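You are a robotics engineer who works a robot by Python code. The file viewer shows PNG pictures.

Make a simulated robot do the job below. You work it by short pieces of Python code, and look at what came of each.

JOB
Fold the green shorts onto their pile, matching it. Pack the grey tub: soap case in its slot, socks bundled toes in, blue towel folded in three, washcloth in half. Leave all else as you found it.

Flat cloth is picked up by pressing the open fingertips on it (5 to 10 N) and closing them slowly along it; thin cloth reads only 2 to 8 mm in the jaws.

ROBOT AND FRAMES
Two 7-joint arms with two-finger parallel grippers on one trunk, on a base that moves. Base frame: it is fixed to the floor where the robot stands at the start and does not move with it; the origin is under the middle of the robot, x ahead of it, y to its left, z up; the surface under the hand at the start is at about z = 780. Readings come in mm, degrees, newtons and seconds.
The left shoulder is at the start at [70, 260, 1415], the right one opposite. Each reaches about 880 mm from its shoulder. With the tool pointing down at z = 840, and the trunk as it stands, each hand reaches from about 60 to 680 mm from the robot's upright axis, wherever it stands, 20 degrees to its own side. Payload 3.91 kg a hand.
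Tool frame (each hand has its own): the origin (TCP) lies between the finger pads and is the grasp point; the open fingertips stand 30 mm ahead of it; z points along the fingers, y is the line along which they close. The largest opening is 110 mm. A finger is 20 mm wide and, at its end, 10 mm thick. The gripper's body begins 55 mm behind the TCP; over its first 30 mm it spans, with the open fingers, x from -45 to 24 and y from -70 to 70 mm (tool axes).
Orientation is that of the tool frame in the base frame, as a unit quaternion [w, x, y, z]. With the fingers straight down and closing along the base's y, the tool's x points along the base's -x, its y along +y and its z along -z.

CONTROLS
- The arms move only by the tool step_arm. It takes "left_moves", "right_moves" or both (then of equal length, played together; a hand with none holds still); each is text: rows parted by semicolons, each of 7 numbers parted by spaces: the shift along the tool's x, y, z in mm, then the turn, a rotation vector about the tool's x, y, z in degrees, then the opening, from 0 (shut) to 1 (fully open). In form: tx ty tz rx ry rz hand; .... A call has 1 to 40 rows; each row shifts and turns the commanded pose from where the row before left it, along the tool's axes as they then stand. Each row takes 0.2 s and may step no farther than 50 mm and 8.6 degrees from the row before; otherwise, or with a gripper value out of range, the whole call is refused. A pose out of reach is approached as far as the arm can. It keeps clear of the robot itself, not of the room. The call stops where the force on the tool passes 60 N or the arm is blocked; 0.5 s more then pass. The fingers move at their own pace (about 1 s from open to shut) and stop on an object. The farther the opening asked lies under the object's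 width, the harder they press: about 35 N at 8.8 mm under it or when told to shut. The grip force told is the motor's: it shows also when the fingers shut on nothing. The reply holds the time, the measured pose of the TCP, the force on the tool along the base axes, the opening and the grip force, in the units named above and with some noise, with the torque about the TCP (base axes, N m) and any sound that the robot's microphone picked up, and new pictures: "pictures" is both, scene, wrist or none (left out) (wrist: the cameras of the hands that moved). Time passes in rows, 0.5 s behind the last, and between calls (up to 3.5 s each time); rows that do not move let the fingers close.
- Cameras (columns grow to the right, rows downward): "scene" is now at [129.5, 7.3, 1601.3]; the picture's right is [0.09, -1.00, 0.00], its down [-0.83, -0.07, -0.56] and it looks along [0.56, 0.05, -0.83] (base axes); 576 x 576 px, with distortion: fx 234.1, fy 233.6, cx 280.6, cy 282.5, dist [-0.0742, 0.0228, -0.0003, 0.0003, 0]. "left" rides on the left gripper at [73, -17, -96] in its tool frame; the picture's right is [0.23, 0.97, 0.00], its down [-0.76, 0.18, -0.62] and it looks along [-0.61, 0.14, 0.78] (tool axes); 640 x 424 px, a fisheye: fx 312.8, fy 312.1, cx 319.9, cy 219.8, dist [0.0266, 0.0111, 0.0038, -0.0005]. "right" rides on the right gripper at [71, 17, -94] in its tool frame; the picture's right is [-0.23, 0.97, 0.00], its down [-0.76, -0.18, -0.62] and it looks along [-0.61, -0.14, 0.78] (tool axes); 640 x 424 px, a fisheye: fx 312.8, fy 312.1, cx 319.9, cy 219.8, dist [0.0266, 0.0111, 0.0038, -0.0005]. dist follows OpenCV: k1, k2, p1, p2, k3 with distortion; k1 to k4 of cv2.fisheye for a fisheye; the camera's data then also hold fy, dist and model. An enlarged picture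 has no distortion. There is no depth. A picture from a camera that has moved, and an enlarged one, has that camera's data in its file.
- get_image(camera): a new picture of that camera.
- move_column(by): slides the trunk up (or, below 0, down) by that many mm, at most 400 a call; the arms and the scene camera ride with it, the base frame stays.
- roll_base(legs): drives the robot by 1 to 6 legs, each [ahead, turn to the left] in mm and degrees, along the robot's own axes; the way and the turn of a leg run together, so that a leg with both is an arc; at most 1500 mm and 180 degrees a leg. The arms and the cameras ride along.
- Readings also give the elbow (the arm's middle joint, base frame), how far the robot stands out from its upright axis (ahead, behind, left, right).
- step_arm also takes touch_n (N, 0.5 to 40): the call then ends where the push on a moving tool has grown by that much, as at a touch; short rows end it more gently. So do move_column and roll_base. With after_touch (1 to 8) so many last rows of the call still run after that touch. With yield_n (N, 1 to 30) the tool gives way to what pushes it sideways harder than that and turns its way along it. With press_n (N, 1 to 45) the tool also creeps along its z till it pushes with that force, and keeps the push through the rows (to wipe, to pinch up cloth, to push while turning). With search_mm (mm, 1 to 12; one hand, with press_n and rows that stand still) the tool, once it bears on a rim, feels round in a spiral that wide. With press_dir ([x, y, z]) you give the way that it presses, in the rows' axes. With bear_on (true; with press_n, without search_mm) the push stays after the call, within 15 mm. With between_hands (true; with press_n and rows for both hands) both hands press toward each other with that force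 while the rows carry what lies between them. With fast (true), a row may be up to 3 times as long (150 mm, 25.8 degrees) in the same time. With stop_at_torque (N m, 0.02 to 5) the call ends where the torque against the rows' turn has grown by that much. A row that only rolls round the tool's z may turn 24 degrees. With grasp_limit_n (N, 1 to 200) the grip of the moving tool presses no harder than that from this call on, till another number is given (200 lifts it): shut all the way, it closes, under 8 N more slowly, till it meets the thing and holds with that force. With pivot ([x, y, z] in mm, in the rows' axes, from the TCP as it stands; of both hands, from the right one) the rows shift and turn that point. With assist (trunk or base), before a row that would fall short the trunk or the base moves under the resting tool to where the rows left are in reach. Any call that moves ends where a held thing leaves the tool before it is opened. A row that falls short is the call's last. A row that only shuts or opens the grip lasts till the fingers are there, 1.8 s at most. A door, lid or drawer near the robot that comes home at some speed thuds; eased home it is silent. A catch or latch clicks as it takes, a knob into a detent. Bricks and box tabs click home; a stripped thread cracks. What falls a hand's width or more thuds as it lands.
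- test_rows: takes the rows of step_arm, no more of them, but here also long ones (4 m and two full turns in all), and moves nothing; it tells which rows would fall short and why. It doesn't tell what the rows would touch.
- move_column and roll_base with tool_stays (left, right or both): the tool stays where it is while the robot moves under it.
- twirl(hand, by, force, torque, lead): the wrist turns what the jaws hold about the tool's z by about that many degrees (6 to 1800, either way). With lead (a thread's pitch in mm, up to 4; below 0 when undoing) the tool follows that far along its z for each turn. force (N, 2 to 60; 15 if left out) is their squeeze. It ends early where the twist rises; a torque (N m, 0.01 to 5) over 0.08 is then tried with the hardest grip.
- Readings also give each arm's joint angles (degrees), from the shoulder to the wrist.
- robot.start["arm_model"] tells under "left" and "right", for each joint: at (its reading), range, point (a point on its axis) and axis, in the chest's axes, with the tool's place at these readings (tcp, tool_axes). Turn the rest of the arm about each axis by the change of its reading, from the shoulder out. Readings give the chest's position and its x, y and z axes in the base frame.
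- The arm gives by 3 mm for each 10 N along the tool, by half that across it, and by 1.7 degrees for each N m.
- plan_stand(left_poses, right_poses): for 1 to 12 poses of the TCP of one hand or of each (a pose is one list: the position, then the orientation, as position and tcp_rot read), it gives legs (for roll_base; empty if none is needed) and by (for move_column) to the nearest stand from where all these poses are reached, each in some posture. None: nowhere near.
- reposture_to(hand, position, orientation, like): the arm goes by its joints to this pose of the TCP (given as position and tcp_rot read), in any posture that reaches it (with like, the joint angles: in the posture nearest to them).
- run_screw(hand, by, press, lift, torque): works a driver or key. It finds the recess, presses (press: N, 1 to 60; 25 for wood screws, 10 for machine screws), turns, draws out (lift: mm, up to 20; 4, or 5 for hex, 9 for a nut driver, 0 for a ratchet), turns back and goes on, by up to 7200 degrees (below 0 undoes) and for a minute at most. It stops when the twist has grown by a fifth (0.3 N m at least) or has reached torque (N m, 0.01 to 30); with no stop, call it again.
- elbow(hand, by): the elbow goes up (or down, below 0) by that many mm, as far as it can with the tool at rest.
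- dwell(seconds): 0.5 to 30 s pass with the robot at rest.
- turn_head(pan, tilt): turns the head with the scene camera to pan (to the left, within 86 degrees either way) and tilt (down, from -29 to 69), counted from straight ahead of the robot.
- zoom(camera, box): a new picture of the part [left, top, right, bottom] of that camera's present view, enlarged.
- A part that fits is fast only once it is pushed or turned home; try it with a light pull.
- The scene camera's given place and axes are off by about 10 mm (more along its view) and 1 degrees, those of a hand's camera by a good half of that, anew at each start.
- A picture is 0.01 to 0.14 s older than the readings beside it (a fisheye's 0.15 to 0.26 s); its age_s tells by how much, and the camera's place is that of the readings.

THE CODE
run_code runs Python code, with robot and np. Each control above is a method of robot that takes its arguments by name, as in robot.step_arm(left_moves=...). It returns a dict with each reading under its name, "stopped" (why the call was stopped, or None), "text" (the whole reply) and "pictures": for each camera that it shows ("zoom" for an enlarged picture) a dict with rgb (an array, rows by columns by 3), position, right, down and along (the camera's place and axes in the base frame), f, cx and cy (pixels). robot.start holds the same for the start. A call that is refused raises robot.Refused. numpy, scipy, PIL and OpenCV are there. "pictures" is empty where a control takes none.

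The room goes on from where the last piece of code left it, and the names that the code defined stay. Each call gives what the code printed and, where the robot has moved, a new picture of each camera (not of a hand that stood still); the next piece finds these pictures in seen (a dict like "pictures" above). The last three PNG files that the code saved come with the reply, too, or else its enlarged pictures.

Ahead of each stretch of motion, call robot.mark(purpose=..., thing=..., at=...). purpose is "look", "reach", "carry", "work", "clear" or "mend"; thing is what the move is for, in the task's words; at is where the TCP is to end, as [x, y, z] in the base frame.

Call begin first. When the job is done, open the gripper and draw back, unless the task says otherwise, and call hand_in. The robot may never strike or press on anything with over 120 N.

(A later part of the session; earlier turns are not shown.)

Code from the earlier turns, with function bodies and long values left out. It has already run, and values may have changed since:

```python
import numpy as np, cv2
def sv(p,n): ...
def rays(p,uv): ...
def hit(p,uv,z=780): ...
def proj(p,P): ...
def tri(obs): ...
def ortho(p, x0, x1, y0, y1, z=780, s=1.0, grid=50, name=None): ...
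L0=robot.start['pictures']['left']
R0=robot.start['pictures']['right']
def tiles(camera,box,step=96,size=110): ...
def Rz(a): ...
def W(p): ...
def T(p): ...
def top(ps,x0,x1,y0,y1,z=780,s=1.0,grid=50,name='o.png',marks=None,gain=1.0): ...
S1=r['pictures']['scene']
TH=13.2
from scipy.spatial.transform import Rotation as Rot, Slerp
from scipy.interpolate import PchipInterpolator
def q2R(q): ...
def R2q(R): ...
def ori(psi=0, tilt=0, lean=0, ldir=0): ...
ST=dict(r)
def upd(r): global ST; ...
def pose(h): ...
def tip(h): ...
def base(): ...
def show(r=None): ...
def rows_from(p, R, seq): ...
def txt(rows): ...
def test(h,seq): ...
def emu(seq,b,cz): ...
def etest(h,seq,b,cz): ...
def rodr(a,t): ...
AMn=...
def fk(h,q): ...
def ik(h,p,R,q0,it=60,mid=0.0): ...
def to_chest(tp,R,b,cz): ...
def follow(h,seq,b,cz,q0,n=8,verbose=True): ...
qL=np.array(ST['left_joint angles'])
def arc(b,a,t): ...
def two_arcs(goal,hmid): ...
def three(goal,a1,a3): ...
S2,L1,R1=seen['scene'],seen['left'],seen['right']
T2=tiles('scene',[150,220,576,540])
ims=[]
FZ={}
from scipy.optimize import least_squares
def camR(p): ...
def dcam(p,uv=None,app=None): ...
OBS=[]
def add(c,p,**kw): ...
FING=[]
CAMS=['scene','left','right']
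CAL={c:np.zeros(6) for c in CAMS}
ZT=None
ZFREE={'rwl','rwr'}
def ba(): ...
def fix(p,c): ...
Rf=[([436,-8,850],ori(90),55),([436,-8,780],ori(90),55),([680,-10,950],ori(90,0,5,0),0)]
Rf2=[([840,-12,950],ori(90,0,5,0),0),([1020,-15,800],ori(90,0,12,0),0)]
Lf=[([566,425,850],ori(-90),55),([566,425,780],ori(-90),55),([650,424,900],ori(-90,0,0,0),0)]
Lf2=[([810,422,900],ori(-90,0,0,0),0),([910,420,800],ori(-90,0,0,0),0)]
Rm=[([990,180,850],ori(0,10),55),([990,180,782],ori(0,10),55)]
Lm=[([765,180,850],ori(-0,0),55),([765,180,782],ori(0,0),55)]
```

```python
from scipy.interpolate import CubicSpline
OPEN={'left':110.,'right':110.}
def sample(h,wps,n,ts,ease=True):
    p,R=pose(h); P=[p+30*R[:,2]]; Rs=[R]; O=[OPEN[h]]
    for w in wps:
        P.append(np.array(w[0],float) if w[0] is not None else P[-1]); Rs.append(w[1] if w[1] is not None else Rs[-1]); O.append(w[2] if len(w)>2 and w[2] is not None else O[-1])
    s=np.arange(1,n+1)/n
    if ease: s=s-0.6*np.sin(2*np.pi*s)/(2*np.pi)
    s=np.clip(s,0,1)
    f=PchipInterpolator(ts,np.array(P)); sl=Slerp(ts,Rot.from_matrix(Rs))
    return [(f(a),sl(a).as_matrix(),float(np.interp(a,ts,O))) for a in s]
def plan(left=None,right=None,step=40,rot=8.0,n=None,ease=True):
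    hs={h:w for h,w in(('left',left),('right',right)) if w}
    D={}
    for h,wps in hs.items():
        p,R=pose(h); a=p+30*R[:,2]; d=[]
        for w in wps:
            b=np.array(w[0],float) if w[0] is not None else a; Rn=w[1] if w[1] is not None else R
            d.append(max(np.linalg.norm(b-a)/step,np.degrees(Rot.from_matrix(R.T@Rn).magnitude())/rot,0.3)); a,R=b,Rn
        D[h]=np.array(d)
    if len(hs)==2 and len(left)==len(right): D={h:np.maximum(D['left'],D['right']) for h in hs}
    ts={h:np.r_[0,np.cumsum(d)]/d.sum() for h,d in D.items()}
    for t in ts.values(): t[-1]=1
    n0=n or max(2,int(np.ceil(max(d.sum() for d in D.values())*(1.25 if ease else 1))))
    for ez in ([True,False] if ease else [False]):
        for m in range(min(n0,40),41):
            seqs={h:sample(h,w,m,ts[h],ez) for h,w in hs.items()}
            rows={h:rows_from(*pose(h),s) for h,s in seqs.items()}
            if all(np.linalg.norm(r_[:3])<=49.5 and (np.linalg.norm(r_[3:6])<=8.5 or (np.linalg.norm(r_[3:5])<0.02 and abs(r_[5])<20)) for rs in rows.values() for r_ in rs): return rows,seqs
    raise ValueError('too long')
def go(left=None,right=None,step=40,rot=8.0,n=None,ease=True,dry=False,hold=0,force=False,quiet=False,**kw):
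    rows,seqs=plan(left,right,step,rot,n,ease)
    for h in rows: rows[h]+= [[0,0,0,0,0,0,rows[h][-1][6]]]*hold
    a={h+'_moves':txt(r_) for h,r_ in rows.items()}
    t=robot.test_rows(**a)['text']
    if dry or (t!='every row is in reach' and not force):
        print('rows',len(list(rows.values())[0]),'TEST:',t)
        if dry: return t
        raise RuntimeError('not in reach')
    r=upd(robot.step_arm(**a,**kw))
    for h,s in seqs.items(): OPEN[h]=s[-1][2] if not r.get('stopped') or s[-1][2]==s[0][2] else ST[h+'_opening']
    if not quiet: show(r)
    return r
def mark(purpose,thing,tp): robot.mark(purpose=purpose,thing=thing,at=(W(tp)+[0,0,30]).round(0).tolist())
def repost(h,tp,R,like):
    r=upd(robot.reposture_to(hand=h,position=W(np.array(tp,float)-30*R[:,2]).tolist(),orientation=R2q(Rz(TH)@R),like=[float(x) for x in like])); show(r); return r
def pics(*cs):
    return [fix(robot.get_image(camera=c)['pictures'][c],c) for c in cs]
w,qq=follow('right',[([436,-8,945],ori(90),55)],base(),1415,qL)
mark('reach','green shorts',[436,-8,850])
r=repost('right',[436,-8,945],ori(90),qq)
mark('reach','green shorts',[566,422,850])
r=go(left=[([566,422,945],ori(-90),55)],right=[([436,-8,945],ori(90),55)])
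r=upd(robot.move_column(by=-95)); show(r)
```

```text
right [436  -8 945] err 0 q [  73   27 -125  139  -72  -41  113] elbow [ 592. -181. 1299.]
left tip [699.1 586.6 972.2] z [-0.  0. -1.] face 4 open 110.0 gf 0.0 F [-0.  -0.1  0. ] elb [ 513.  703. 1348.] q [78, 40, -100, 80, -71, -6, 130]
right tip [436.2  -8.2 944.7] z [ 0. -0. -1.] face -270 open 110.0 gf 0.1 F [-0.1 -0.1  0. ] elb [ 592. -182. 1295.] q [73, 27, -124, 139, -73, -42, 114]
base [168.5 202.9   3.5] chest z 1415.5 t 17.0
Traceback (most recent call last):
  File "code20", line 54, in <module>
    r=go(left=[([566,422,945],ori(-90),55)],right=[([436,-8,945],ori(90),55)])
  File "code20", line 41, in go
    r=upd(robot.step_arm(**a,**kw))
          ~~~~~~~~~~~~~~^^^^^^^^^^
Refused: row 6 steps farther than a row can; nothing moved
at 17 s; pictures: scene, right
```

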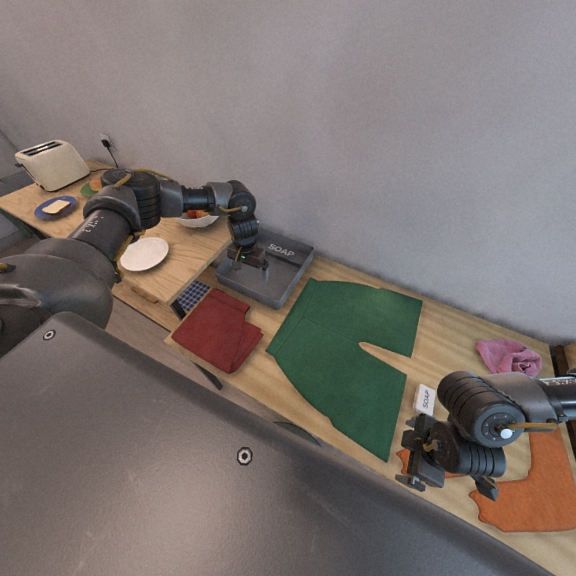

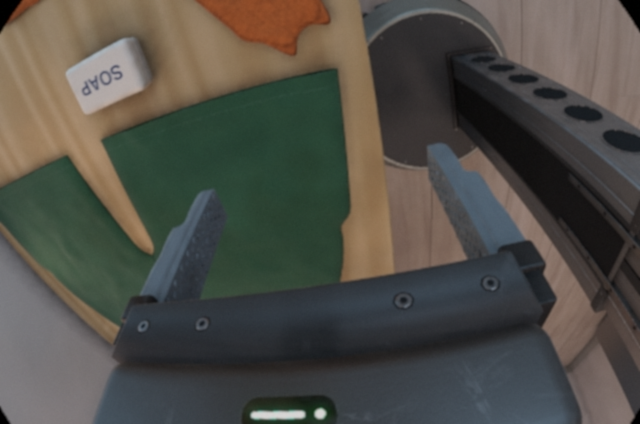

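```python
def plan(left=None,right=None,step=40,rot=8.0,n=None,ease=True):
    hs={h:w for h,w in(('left',left),('right',right)) if w}
    D={}
    for h,wps in hs.items():
        p,R=pose(h); a=p+30*R[:,2]; d=[]
        for w in wps:
            b=np.array(w[0],float) if w[0] is not None else a; Rn=w[1] if w[1] is not None else R
            d.append(max(np.linalg.norm(b-a)/step,np.degrees(Rot.from_matrix(R.T@Rn).magnitude())/rot,0.3)); a,R=b,Rn
        D[h]=np.array(d)
    if len(hs)==2 and len(left)==len(right): D={h:np.maximum(D['left'],D['right']) for h in hs}
    ts={h:np.r_[0,np.cumsum(d)]/d.sum() for h,d in D.items()}
    for t in ts.values(): t[-1]=1
    n0=n or max(2,int(np.ceil(max(d.sum() for d in D.values())*(1.25 if ease else 1))))
    for ez in ([True,False] if ease else [False]):
        for m in range(min(n0,40),41):
            seqs={h:sample(h,w,m,ts[h],ez) for h,w in hs.items()}
            rows={h:rows_from(*pose(h),s) for h,s in seqs.items()}
            if all(np.linalg.norm(r_[:3])<=49.5 and np.linalg.norm(r_[3:6])<=8.5 for rs in rows.values() for r_ in rs): return rows,seqs
    raise ValueError('too long')
def sample(h,wps,n,ts,ease=True):
    p,R=pose(h); P=[p+30*R[:,2]]; Rs=[R]; O=[OPEN[h]]
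    for w in wps:
        P.append(np.array(w[0],float) if w[0] is not None else P[-1]); Rs.append(w[1] if w[1] is not None else Rs[-1]); O.append(w[2] if len(w)>2 and w[2] is not None else O[-1])
    k=np.arange(n)+.5
    v=np.minimum(1,np.minimum(k,n-k)/2.5+.15) if ease else np.ones(n)
    s=np.clip(np.cumsum(v)/v.sum(),0,1)
    f=PchipInterpolator(ts,np.array(P)); sl=Slerp(ts,Rot.from_matrix(Rs))
    return [(f(a),sl(a).as_matrix(),float(np.interp(a,ts,O))) for a in s]
R2=seen['right']; S3=seen['scene']
r=go(left=[([566,422,945],ori(-90),55)],right=[([436,-8,945],ori(90),55)])
r=upd(robot.move_column(by=-95)); show(r)
Lc,Rc=pics('left','right')
top([Lc],450,700,300,550,z=783,s=3,grid=20,name='o1.png',marks=[tip('left')])
top([Rc],340,590,-120,130,z=781,s=3,grid=20,name='o2.png',marks=[tip('right')]);
```

```text
left tip [566.1 421.7 944.3] z [ 0. -0. -1.] face -90 open 56.0 gf 0.0 F [0.3 0.  0.1] elb [ 550.  640. 1324.] q [77, 28, -110, 112, -70, -21, 79]
right tip [436.6  -8.3 944.9] z [-0. -0. -1.] face 90 open 56.0 gf 0.1 F [0.  0.1 0. ] elb [ 593. -181. 1295.] q [73, 27, -124, 139, -73, -41, 114]
base [168.5 202.9   3.5] chest z 1414.1 t 20.3
  > left joints allow a turn about the tool's z of: [260.0, -90.0]
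  > right joints allow a turn about the tool's z of: [60.0, -280.0]
left tip [566.2 421.8 850.1] z [ 0. -0. -1.] face -90 open 56.0 gf 0.0 F [ 0.3 -0.2  0. ] elb [ 551.  639. 1232.] q [77, 28, -111, 112, -69, -21, 79]
right tip [436.3  -8.1 850.9] z [-0. -0. -1.] face 90 open 56.0 gf 0.1 F [-0.3  0.3  0.3] elb [ 592. -182. 1199.] q [72, 27, -123, 139, -74, -41, 114]
base [168.5 202.9   3.5] chest z 1320.0 t 22.1
at 22 s; pictures: scene, right, left, o1.png, o2.png
```

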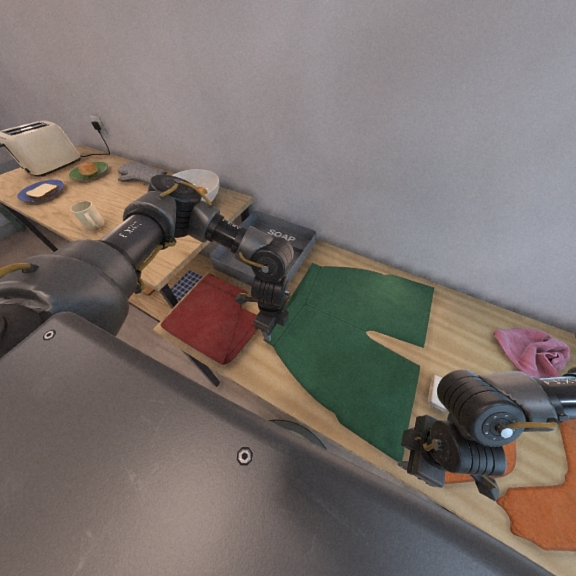

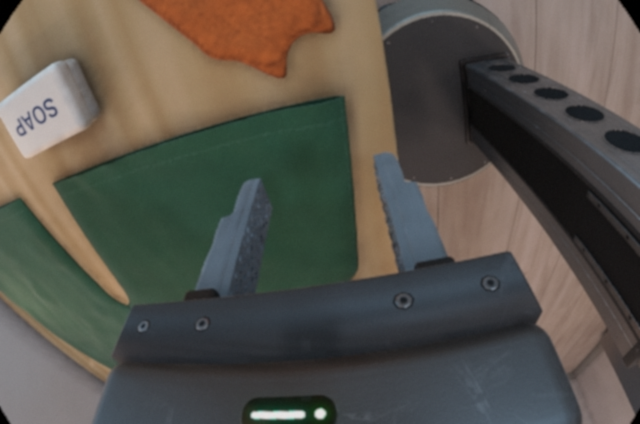

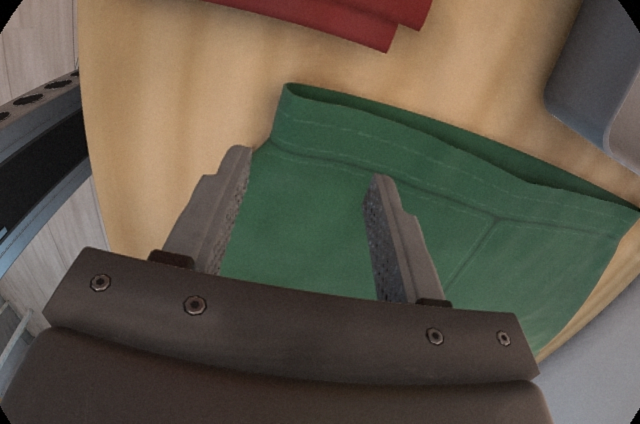

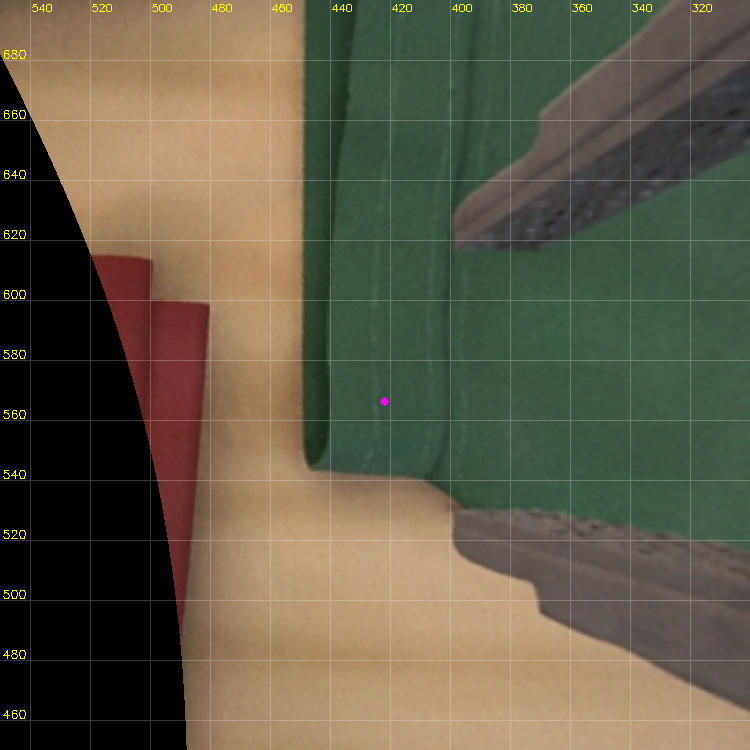

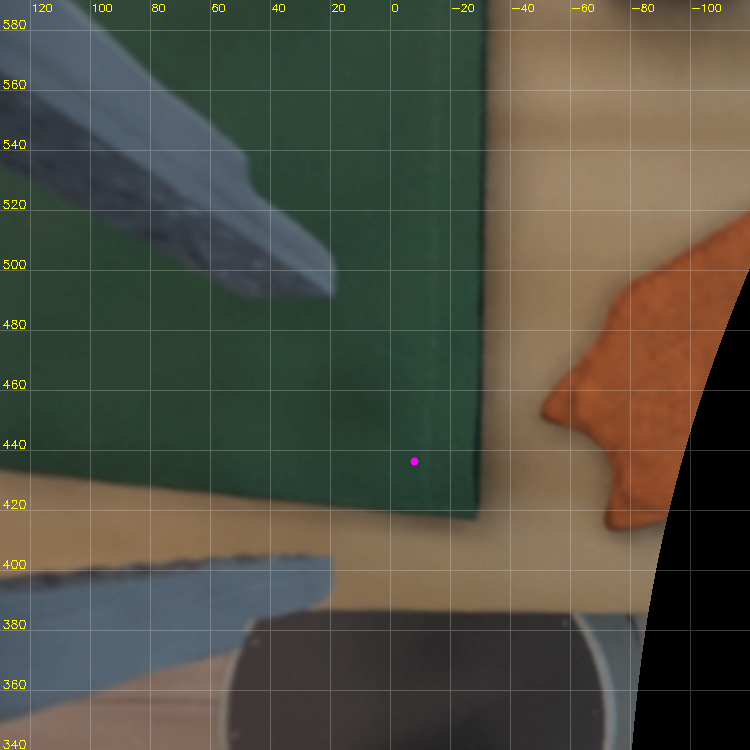

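```python
r=go(left=[([561,425,789],ori(-90),50)],right=[([438,-5,789],ori(90),50)],step=20)
def still(h,n,o=None): return [[0,0,0,0,0,0,(OPEN[h] if o is None else o)/110.]]*n
r=upd(robot.step_arm(left_moves=txt(still('left',6)),right_moves=txt(still('right',6)),press_n=7)); show(r)
```

```text
left tip [560.5 425.7 788.4] z [ 0.  0. -1.] face -90 open 50.8 gf 0.1 F [ 0.2 -0.1  0.1] elb [ 537.  636. 1189.] q [70, 27, -113, 104, -63, -25, 71]
right tip [438.4  -4.8 787.8] z [-0. -0. -1.] face 90 open 51.0 gf 0.1 F [-0.1  0.   0.2] elb [ 561. -204. 1152.] q [63, 31, -121, 127, -66, -45, 96]
base [168.5 202.9   3.5] chest z 1320.1 t 23.4
  > left joints allow a turn about the tool's z of: [250.0, -110.0]
  > right joints allow a turn about the tool's z of: [70.0, -270.0]
left tip [561.  425.4 783. ] z [ 0.01 -0.   -1.  ] face -90 open 50.6 gf 0.0 F [-1.7  0.6  6.8] elb [ 536.  635. 1185.] q [69, 27, -113, 103, -62, -26, 70]
right tip [438.2  -4.9 781.9] z [ 0.01  0.   -1.  ] face 90 open 51.0 gf 0.4 F [-0.  -0.5  7.6] elb [ 558. -206. 1148.] q [62, 31, -121, 126, -65, -46, 95]
base [168.5 202.9   3.5] chest z 1320.2 t 24.8
  > left joints allow a turn about the tool's z of: [250.0, -110.0]
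  > right joints allow a turn about the tool's z of: [80.0, -260.0]
at 25 s; pictures: scene, right, left
```

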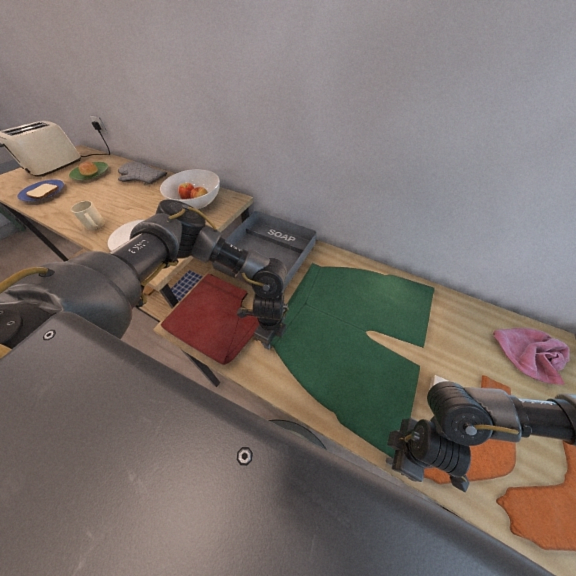

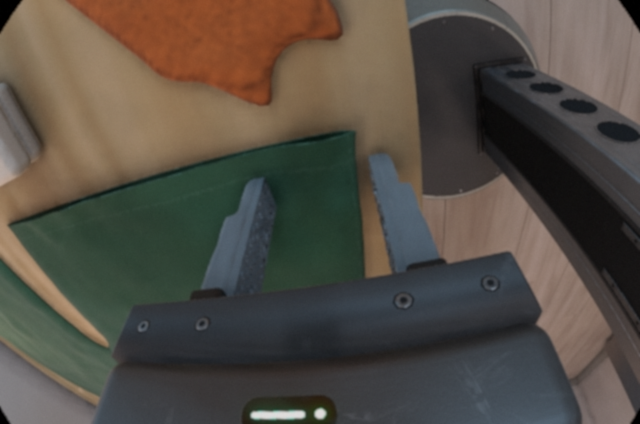

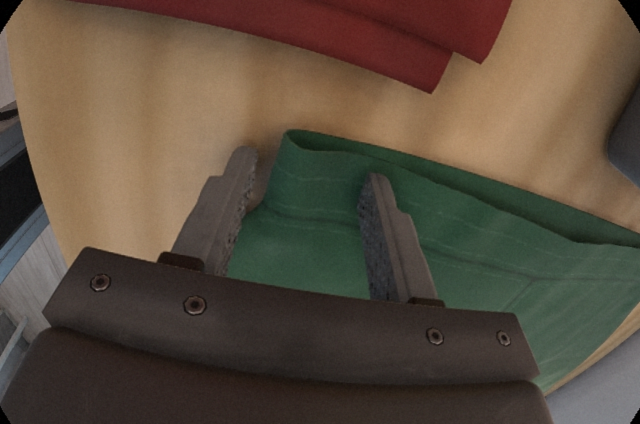

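```python
def pinch(shift,n=8,press=7,pre=0,post=2,**kw):
    # shift: {hand: table-frame vector moved while the fingers shut}
    a={}
    for h,s in shift.items():
        p,R=pose(h); t=R.T@np.array(s,float)/n; o=OPEN[h]
        rows=still(h,pre)+[list(t)+[0,0,0,o*(1-(i+1)/n)/110.] for i in range(n)]+still(h,post,0)
        a[h+'_moves']=txt(rows)
    r=upd(robot.step_arm(**a,press_n=press,**kw))
    for h in shift: OPEN[h]=0
    show(r); return r
mark('work','green shorts',[581,425,783])
r=pinch({'left':[20,0,0],'right':[20,0,0]})
```

```text
left tip [579.4 423.8 783.4] z [ 0. -0. -1.] face -90 open 7.5 gf 33.3 F [-2.6 -1.3  7.2] elb [ 540.  630. 1188.] q [70, 26, -112, 99, -62, -23, 67]
right tip [456.3  -4.3 782.1] z [ 0.    0.01 -1.  ] face -270 open 8.4 gf 25.4 F [-1.7  0.4  7. ] elb [ 558. -214. 1156.] q [63, 32, -119, 124, -63, -42, 90]
base [168.5 202.9   3.5] chest z 1320.1 t 27.0
  > left joints allow a turn about the tool's z of: [250.0, -110.0]
  > right joints allow a turn about the tool's z of: [80.0, -260.0]
at 27 s; pictures: scene, right, left
```

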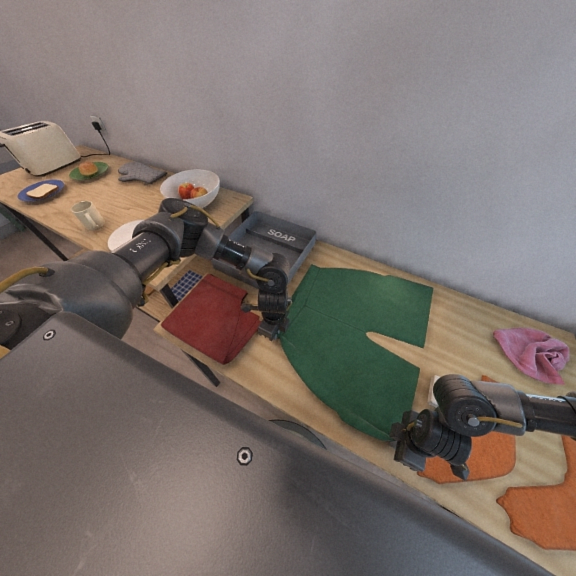

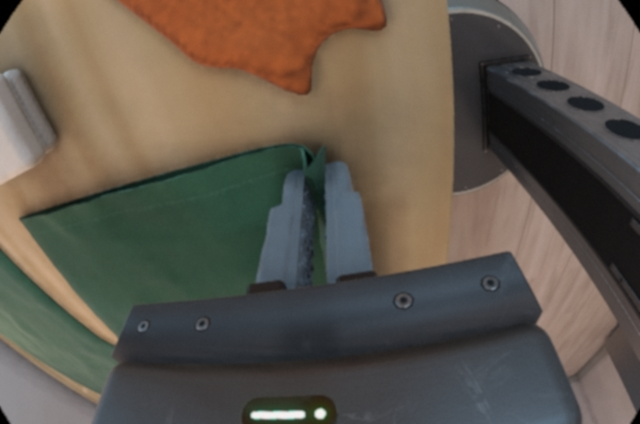

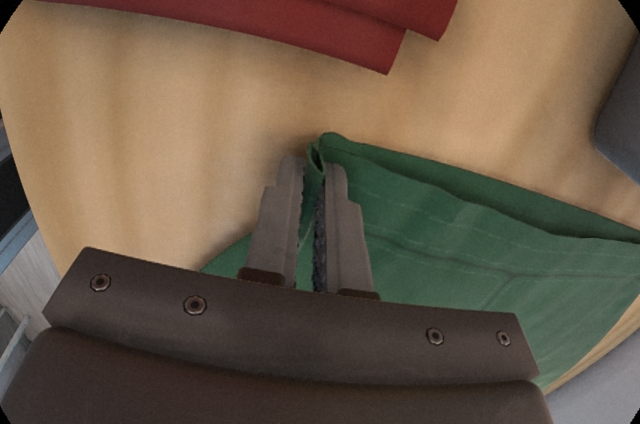

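```python
mark('work','green shorts',[894,418,795])
r=go(left=[([592,423,835],None),([625,420,878],None),([666,417,905],None)],right=[([478,-6,880],None),([555,-9,970],None),([658,-13,1010],None)],step=35)
```

```text
left tip [668.5 417.4 902.4] z [ 0. -0. -1.] face -90 open 7.2 gf 32.3 F [ 0.2 -0.6 -0.3] elb [ 569.  617. 1271.] q [84, 24, -105, 95, -73, -7, 67]
right tip [ 660.5  -13.1 1006.6] z [ 0.    0.01 -1.  ] face -270 open 8.4 gf 25.6 F [-0.2  0.3  0. ] elb [ 589. -222. 1386.] q [104, 34, -116, 115, -69, 3, 82]
base [168.5 202.9   3.5] chest z 1319.0 t 29.9
  > left joints allow a turn about the tool's z of: [250.0, -110.0]
  > right joints allow a turn about the tool's z of: [90.0, -260.0]
at 30 s; pictures: scene, right, left
```

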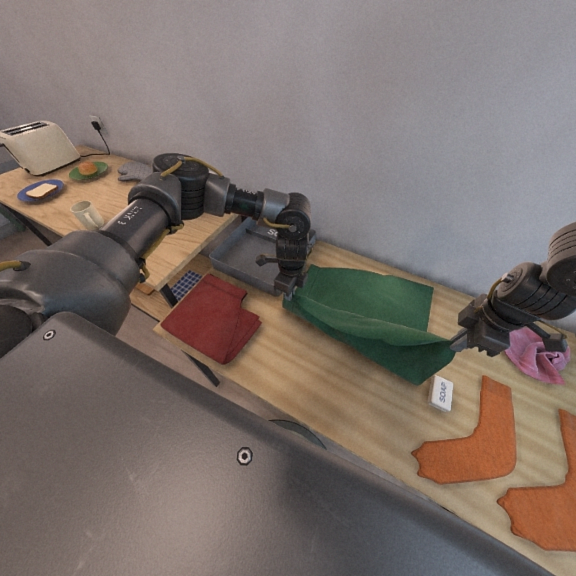

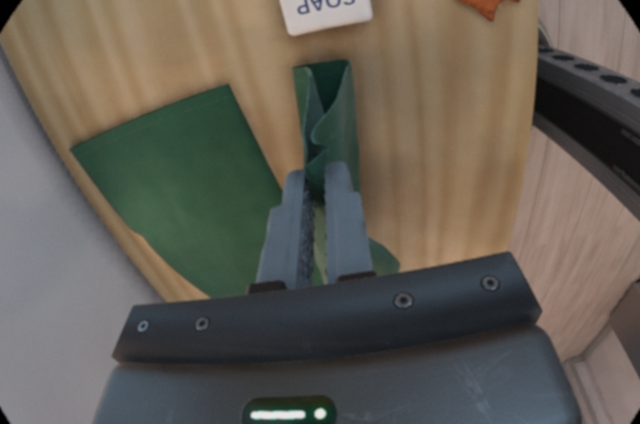

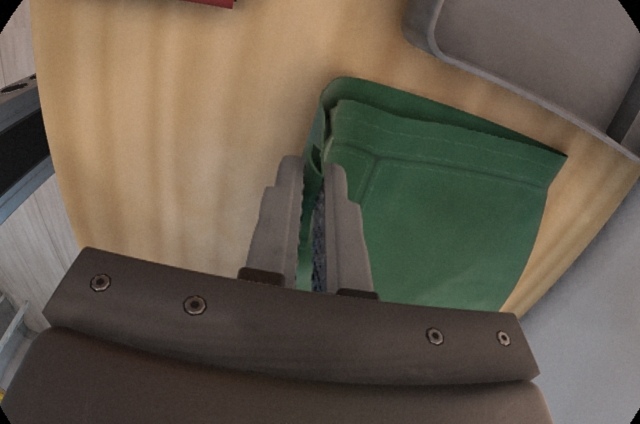

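```python
r=upd(robot.roll_base(legs=[[155,0]])); show(r)
r=go(left=[([858,421,870],None),([880,419,822],ori(-90))],right=[([925,-10,950],ori(90,0,6,0)),([985,-12,835],ori(90,0,10,0))],step=30)
Sc,Lc,Rc=pics('scene','left','right')
Tt=fix(tiles('scene',[230,200,520,430]),'scene')
top(Tt,620,1120,-150,550,z=785,s=1.6,grid=50,name='o.png');
```

```text
left tip [820.8 428.2 902.9] z [ 0. -0. -1.] face -90 open 7.2 gf 32.2 F [-0.  -0.2 -0.3] elb [ 723.  627. 1271.] q [84, 24, -105, 95, -73, -7, 67]
right tip [ 813.2   -2.7 1007.3] z [ 0.    0.01 -1.  ] face -270 open 8.4 gf 25.0 F [-0.3  0.5  0.1] elb [ 743. -212. 1386.] q [104, 34, -116, 115, -69, 3, 82]
base [325.3 215.    3.9] chest z 1319.0 t 33.4
left tip [880.6 419.8 820.8] z [ 0.  0. -1.] face -90 open 7.2 gf 32.2 F [ 0.2 -0.7  0. ] elb [ 734.  568. 1225.] q [77, 15, -111, 68, -63, -3, 52]
right tip [985.8 -11.7 833.8] z [ 0.17  0.   -0.99] face -270 open 8.2 gf 25.7 F [0.2 0.1 0.5] elb [ 775. -127. 1254.] q [83, 21, -122, 63, -49, 1, 51]
base [325.2 215.    3.9] chest z 1317.2 t 36.0
  > left joints allow a turn about the tool's z of: [240.0, -130.0]
  > right joints allow a turn about the tool's z of: [360.0, -240.0]
at 36 s; pictures: scene, right, left, o.png
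```

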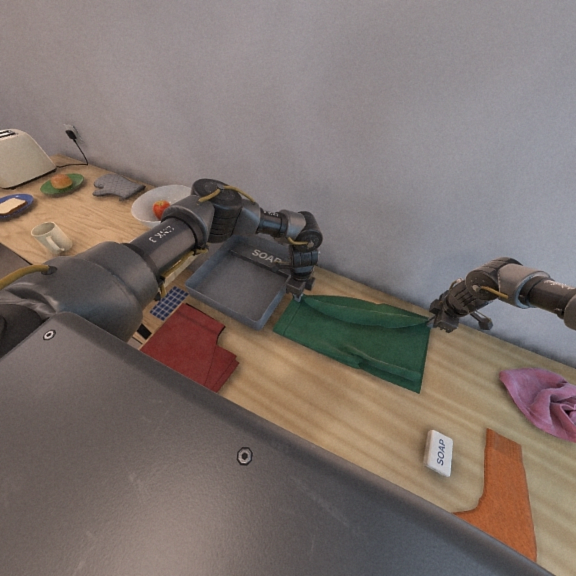

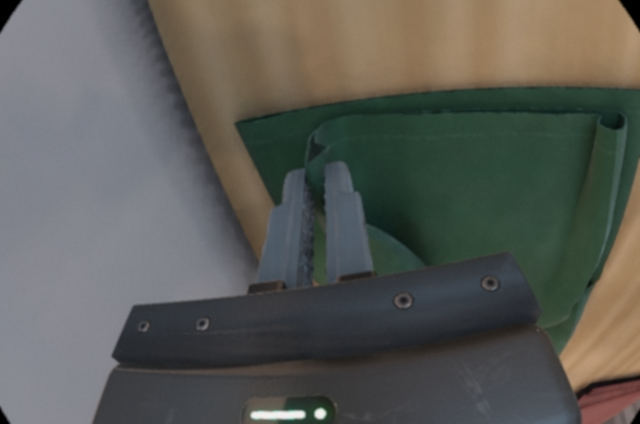

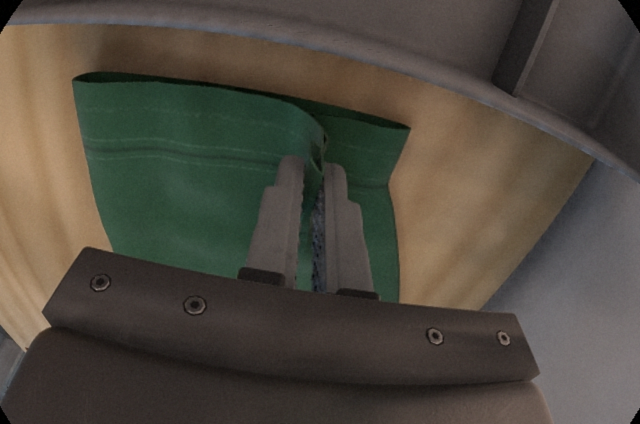

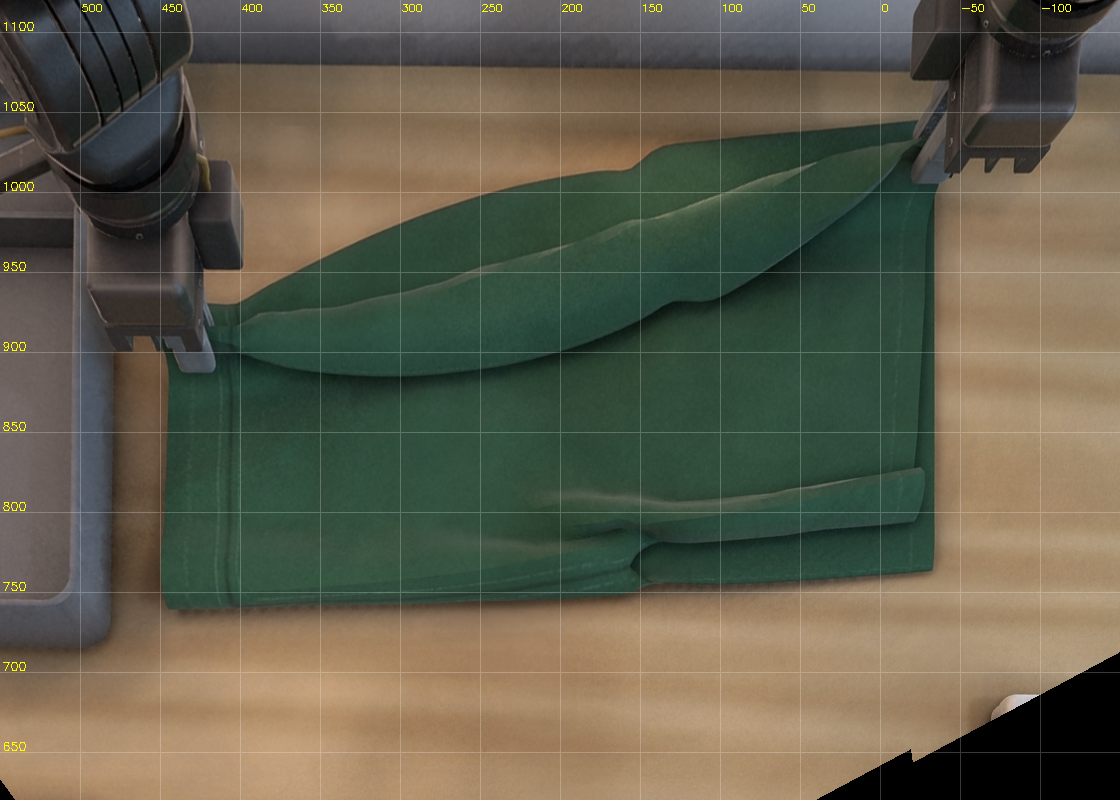

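```python
z=robot.zoom(camera='right',box=[520,70,640,190]); sv(z['pictures']['zoom'],'z1.png')
z=robot.zoom(camera='right',box=[220,80,420,280]); sv(z['pictures']['zoom'],'z2.png')
z=robot.zoom(camera='scene',box=[265,250,455,440]); sv(z['pictures']['zoom'],'z3.png')
```

```text
at 36 s; pictures: z1.png, z2.png, z3.png
```

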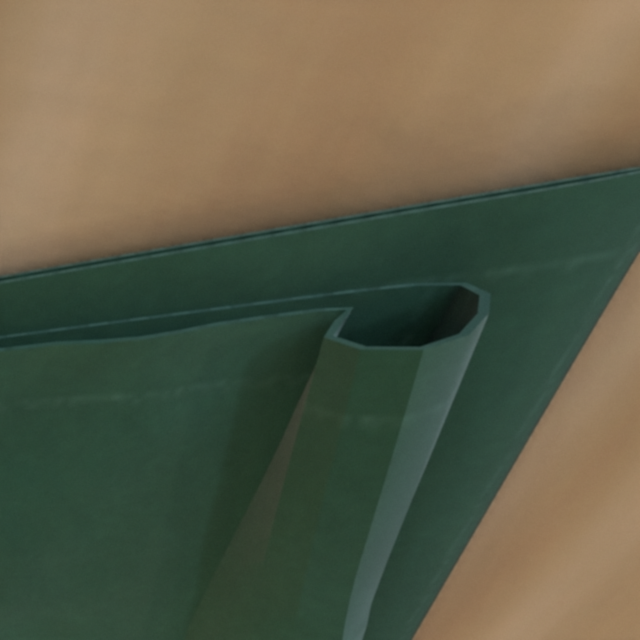

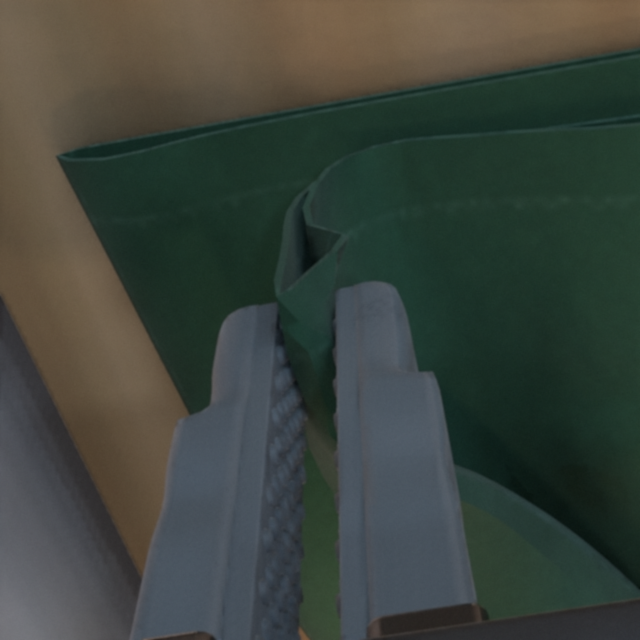

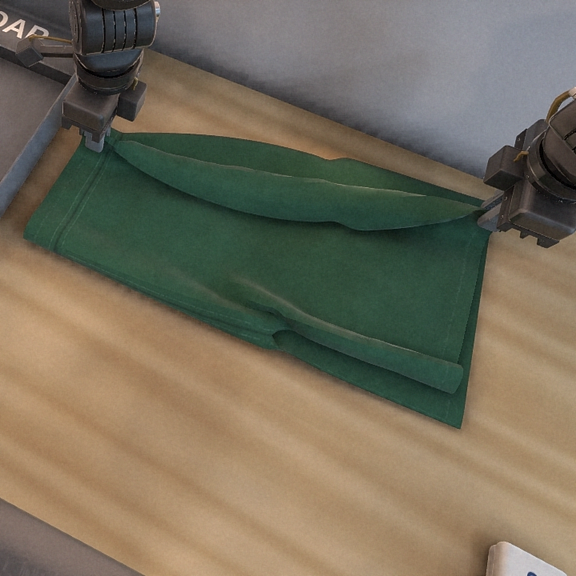

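```python
r=go(left=[([897,417,798],ori(-90))],right=[([1006,-16,798],ori(90,0,16,0))],step=15)
r=go(left=[([912,417,794],ori(-90),36),([940,417,794],ori(-90),36),([945,410,850],ori(-90),36)],right=[([1018,-16,798],ori(90,0,20,0),30),([1036,-16,797],ori(90,0,24,0),30),([1025,-10,850],ori(90,0,20,0),30)],step=10)
Tt=fix(tiles('scene',[230,200,520,430]),'scene')
top(Tt,620,1120,-150,550,z=785,s=1.6,grid=50,name='o.png');
```

```text
left tip [897.  417.1 798.3] z [ 0.  0. -1.] face -90 open 7.2 gf 31.8 F [0. 0. 0.] elb [ 736.  543. 1209.] q [75, 11, -112, 58, -61, 0, 47]
right tip [1006.4  -16.2  798.2] z [ 0.28  0.   -0.96] face 90 open 8.2 gf 25.8 F [-0.7  0.4  0.5] elb [ 769. -125. 1223.] q [78, 20, -123, 59, -41, -4, 49]
base [325.2 215.    3.9] chest z 1317.2 t 37.3
  > left joints allow a turn about the tool's z of: [240.0, -330.0]
  > right joints allow a turn about the tool's z of: [340.0, -230.0]
left tip [945.6 410.3 850.2] z [ 0.  0. -1.] face -90 open 36.2 gf 0.1 F [-0.1 -0.1 -0.1] elb [ 748.  505. 1237.] q [80, 5, -113, 45, -66, 8, 41]
right tip [1025.5   -9.7  850.3] z [ 0.35 -0.   -0.94] face 90 open 30.2 gf 0.0 F [0.  0.2 0.1] elb [ 773. -137. 1254.] q [82, 22, -120, 65, -44, -9, 50]
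base [325.2 215.    3.9] chest z 1317.1 t 40.4
  > left joints allow a turn about the tool's z of: [240.0, -160.0]
  > right joints allow a turn about the tool's z of: [340.0, -240.0]
at 40 s; pictures: scene, right, left, o.png
```

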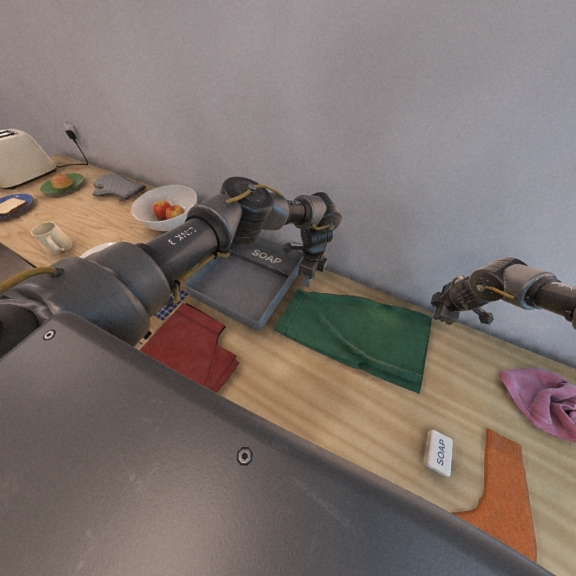

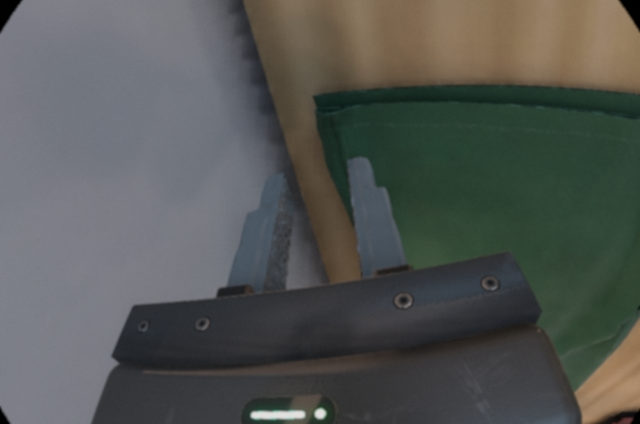

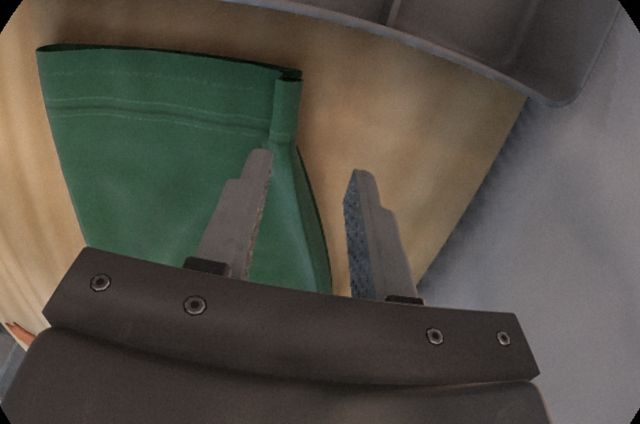

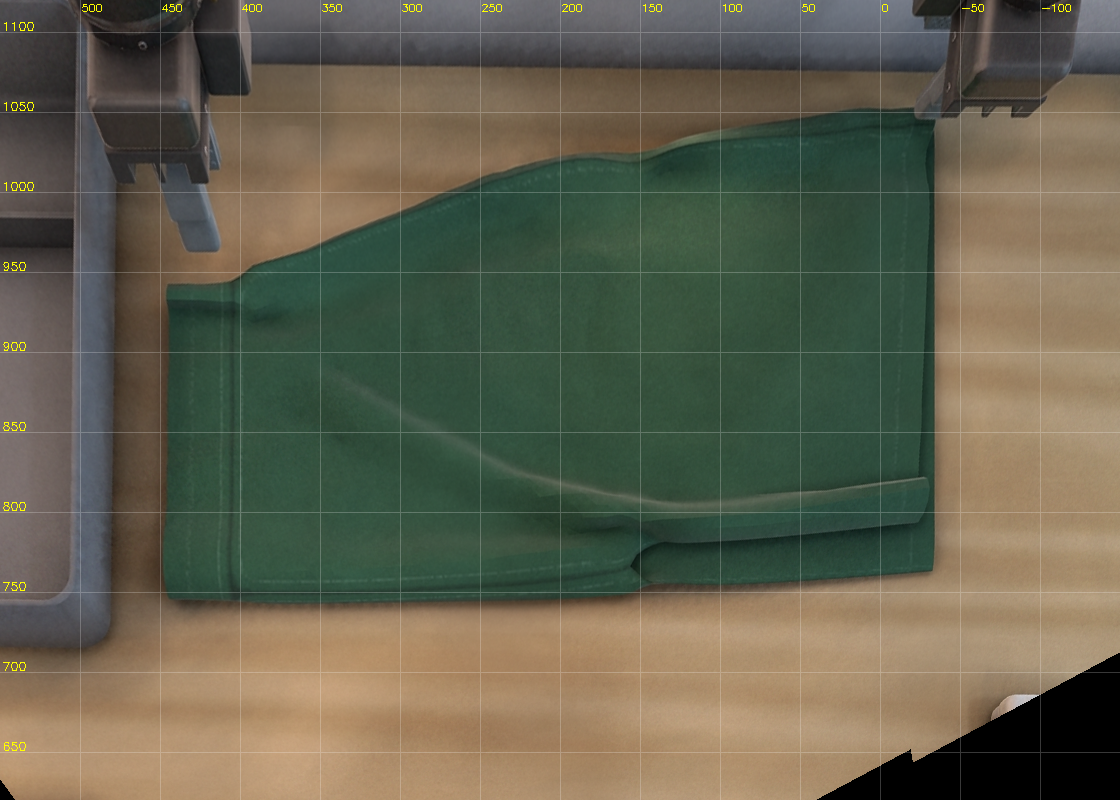

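```python
top(fix(T2,'scene'),370,760,440,830,z=798,s=2.4,grid=20,name='o.png');
qL=np.array(ST['left_joint angles']); qR=np.array(ST['right_joint angles'])
b1=base(); cz=1317
Lm=[([860,300,870],ori(-45,0),70),([785,182,830],ori(0,5),70),([785,182,786],ori(0,5),70),([740,200,1080],ori(-15,5),0)]
Rm=[([1010,80,870],ori(45,0,12,0),70),([990,182,830],ori(0,10),70),([990,182,786],ori(0,10),70),([938,147,1080],ori(-15,10),0)]
w,ql=follow('left',Lm,b1,cz,qL); w,qr=follow('right',Rm,b1,cz,qR)
for b2 in [(150,330,40),(120,400,30),(180,380,45)]:
    print(b2)
    Ld=[([690,750,1075],ori(-90,0,10,0),0),([550,750,930],ori(-90,0,20,0),0),([430,750,815],ori(-90,0,35,0),0)]
    Rd=[([690,545,1075],ori(-90,0,10,0),0),([550,545,930],ori(-90,0,20,0),0),([430,545,815],ori(-90,0,35,0),0)]
    follow('left',Ld,b2,cz,ql); follow('right',Rd,b2,cz,qr)
```

```text
left [860 300 870] err 0 q [  80    3 -106   71  -72   -4  110] elbow [ 749.  491. 1243.]
    left [785 182 830] err 0 q [ 67 -10 -97  70 -78 -25 165] elbow [ 721.  408. 1172.]
    left [785 182 786] err 0 q [ 57 -10 -87  61 -78 -36 152] elbow [ 693.  406. 1120.]
    left [ 740  200 1080] err 31 q [102  -5 -93 100 -82  11 170] elbow [ 747.  443. 1394.]
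    right [1010   80  870] err 0 q [ 74  13 -90  51 -68 -17  84] elbow [ 777.  -69. 1216.]
    right [990 182 830] err 0 q [ 67  -4 -74  27 -66 -30 114] elbow [ 757.   41. 1179.]
    right [990 182 786] err 0 q [ 57  -6 -46  23 -50 -51  85] elbow [ 735.   42. 1133.]
    right [ 938  147 1080] err 79 q [  39  -21    8   96  -40 -113   54] elbow [ 650.  108. 1061.]
(150, 330, 40)
    left [ 690  750 1075] err 0 q [ 104  -17 -131   38  -58   39   25] elbow [ 389.  698. 1382.]
    left [550 750 930] err 0 q [  85   18 -104   92  -58  -17   31] elbow [ 262.  876. 1275.]
    left [430 750 815] err 0 q [ 49  42 -91 108 -25 -41  -9] elbow [  66.  897. 1119.]
    right [ 690  545 1075] err 211 q [  25   -4  -15  113   19 -113  154] elbow [493. 323. 990.]
    right [550 545 930] err 245 q [  22   11  -51  118    9 -113  170] elbow [522. 240. 975.]
    right [430 545 815] err 45 q [  42   -1 -116   94   67 -113  170] elbow [ 535.  356. 1026.]
(120, 400, 30)
    left [ 690  750 1075] err 0 q [ 106   -6 -121   55  -62   26   37] elbow [ 399.  784. 1404.]
    left [550 750 930] err 0 q [  86   20 -107  102  -60  -23   48] elbow [ 315.  930. 1283.]
    left [430 750 815] err 0 q [ 46  43 -94 116 -18 -54  -4] elbow [ 119.  969. 1108.]
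    right [ 690  545 1075] err 247 q [  30  -21   13  112  -41 -113  145] elbow [ 423.  424. 1024.]
    right [550 545 930] err 161 q [  21   16  -53  121   19 -113  170] elbow [480. 213. 977.]
    right [430 545 815] err 35 q [  47    1 -125  102   69 -113  170] elbow [ 528.  359. 1044.]
(180, 380, 45)
    left [ 690  750 1075] err 0 q [ 106  -20 -122   49  -60   31   31] elbow [ 392.  746. 1399.]
    left [550 750 930] err 0 q [  85   10 -106   98  -59  -20   39] elbow [ 286.  905. 1278.]
    left [430 750 815] err 0 q [ 48  36 -94 113 -25 -48  -9] elbow [  75.  923. 1100.]
    right [ 690  545 1075] err 105 q [  72   43 -112  142   82 -113  157] elbow [ 778.  278. 1216.]
    right [550 545 930] err 95 q [  65   26 -132  137   82 -113  170] elbow [ 735.  360. 1151.]
    right [430 545 815] err 106 q [  51   -2 -145  104   82 -113  170] elbow [ 584.  464. 1058.]
at 40 s; pictures: o.png
```

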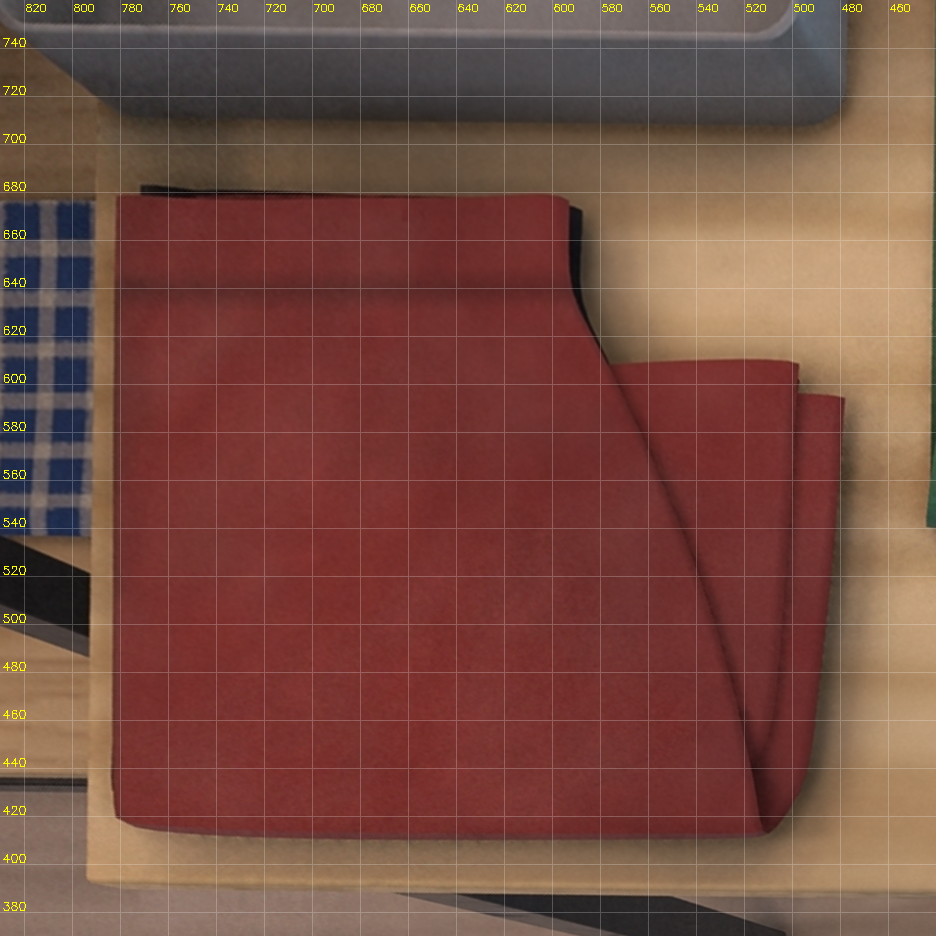

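```python
def ik(h,p,R,q0,it=60,mid=0.0):
    m=AMn[h]; q=np.array(q0,float); lo,hi=m['rg'][:,0]+2,m['rg'][:,1]-2
    for k in range(it):
        pc,Rc,P,A=fk(h,q)
        e=np.r_[p-pc,200*Rot.from_matrix(R@Rc.T).as_rotvec()]
        if np.linalg.norm(e)<0.5 and (mid==0 or k>8): break
        J=np.vstack([np.cross(A,pc-P).T,200*A.T])
        n=np.linalg.norm(e); e=e*min(1,80/max(n,1e-9))
        w=np.ones(7)
        for _ in range(3):
            Jw=J*w; Ji=Jw.T@np.linalg.inv(Jw@Jw.T+100*np.eye(6)); dq=w*(Ji@e)
            if mid and k<8:
                g=-((q-(lo+hi)/2)/((hi-lo)/2))**9*mid; g[2]+=np.radians(-108-q[2])*0.3; dq=dq+w*((np.eye(7)-Ji@Jw)@g)
            qn=q+np.degrees(dq); bad=((qn<lo)|(qn>hi))&(w>0)
            if not bad.any(): break
            w[bad]=0; q[bad]=np.clip(qn[bad],lo[bad],hi[bad])
        q=np.clip(q+np.degrees(dq),lo,hi)
    pc,Rc,P,A=fk(h,q)
    return q,np.linalg.norm(np.r_[p-pc,200*Rot.from_matrix(R@Rc.T).as_rotvec()]),P
Lm=[([860,300,870],ori(-45,0),70),([785,182,830],ori(0,8),70),([785,182,786],ori(0,8),70),([700,290,1080],ori(-35,5),0)]
Rm=[([1010,80,870],ori(135,0,18,0),70),([990,182,830],ori(180,0,18,0),70),([990,182,786],ori(180,0,18,0),70),([868,172,1080],ori(145,0,10,0),0)]
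w,ql=follow('left',Lm,b1,cz,qL); w,qr=follow('right',Rm,b1,cz,qR)
for b2 in [(130,330,35),(100,400,30),(120,450,20)]:
    print(b2)
    Ld=[([690,750,1075],ori(-90,0,10,0),0),([550,750,930],ori(-90,0,20,0),0),([430,750,815],ori(-90,0,35,0),0)]
    Rd=[([690,545,1075],ori(90,0,10,0),0),([550,545,930],ori(90,0,20,0),0),([430,545,815],ori(90,0,35,0),0)]
    follow('left',Ld,b2,cz,ql); follow('right',Rd,b2,cz,qr)
go(left=Lm[:3],right=Rm[:3],dry=True)
```

```text
left [860 300 870] err 0 q [  81    2 -109   71  -69   -2  111] elbow [ 751.  489. 1250.]
    left [785 182 830] err 0 q [  70  -10 -102   74  -75  -25  170] elbow [ 725.  408. 1183.]
    left [785 182 786] err 0 q [  64  -10 -102   67  -71  -28  162] elbow [ 710.  404. 1150.]
    left [ 700  290 1080] err 10 q [102   9 -91 128 -82   6 170] elbow [ 744.  532. 1397.]
    right [1010   80  870] err 0 q [  80   15 -108   64  -57  -14    8] elbow [ 782.  -87. 1243.]
    right [990 182 830] err 0 q [  75    1 -108   51  -56  -16  -35] elbow [ 773.    9. 1208.]
    right [990 182 786] err 0 q [  69   -2 -107   41  -52  -16  -42] elbow [ 758.   27. 1174.]
    right [ 868  172 1080] err 0 q [ 110   10 -110  101  -71    7   39] elbow [ 772.  -50. 1438.]
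(130, 330, 35)
    left [ 690  750 1075] err 0 q [ 100  -13 -121   30  -70   32   14] elbow [ 397.  697. 1365.]
    left [550 750 930] err 0 q [  87   21 -107   94  -55  -16   34] elbow [ 271.  882. 1287.]
    left [430 750 815] err 0 q [  59   43 -107  110  -16  -41   -1] elbow [ 106.  921. 1159.]
    right [ 690  545 1075] err 0 q [ 109   13 -113   91  -75    9  112] elbow [ 662.  318. 1428.]
    right [550 545 930] err 0 q [  93   -5 -118  105  -79  -16  146] elbow [ 610.  420. 1321.]
    right [430 545 815] err 42 q [  73  -21 -128   93  -82  -32  159] elbow [ 511.  472. 1197.]
(100, 400, 30)
    left [ 690  750 1075] err 0 q [ 101  -12 -116   37  -71   26   23] elbow [ 395.  750. 1374.]
    left [550 750 930] err 0 q [  87   18 -108   97  -58  -20   46] elbow [ 306.  920. 1287.]
    left [430 750 815] err 0 q [  57   39 -107  114  -16  -52    5] elbow [ 148.  974. 1139.]
    right [ 690  545 1075] err 0 q [ 109   17 -113   93  -74    8  105] elbow [ 638.  316. 1426.]
    right [550 545 930] err 0 q [  93    1 -118  112  -78  -20  142] elbow [ 608.  417. 1321.]
    right [430 545 815] err 34 q [  75  -21 -136  105  -82  -35  170] elbow [ 497.  509. 1208.]
(120, 450, 20)
    left [ 690  750 1075] err 0 q [ 105    8 -111   74  -69   13   48] elbow [ 435.  866. 1407.]
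    left [550 750 930] err 0 q [  87   25 -109  114  -64  -29   65] elbow [ 384.  964. 1286.]
    left [430 750 815] err 0 q [  45   45 -108  124    9  -66  -13] elbow [ 198. 1019. 1108.]
    right [ 690  545 1075] err 0 q [ 109   10 -112   94  -73    8  103] elbow [ 626.  318. 1430.]
    right [550 545 930] err 0 q [  93   -5 -118  114  -78  -22  140] elbow [ 606.  414. 1321.]
    right [430 545 815] err 54 q [  74  -21 -136  112  -82  -43  170] elbow [ 527.  487. 1198.]
rows 16 TEST: every row is in reach
at 40 s; pictures: scene
```

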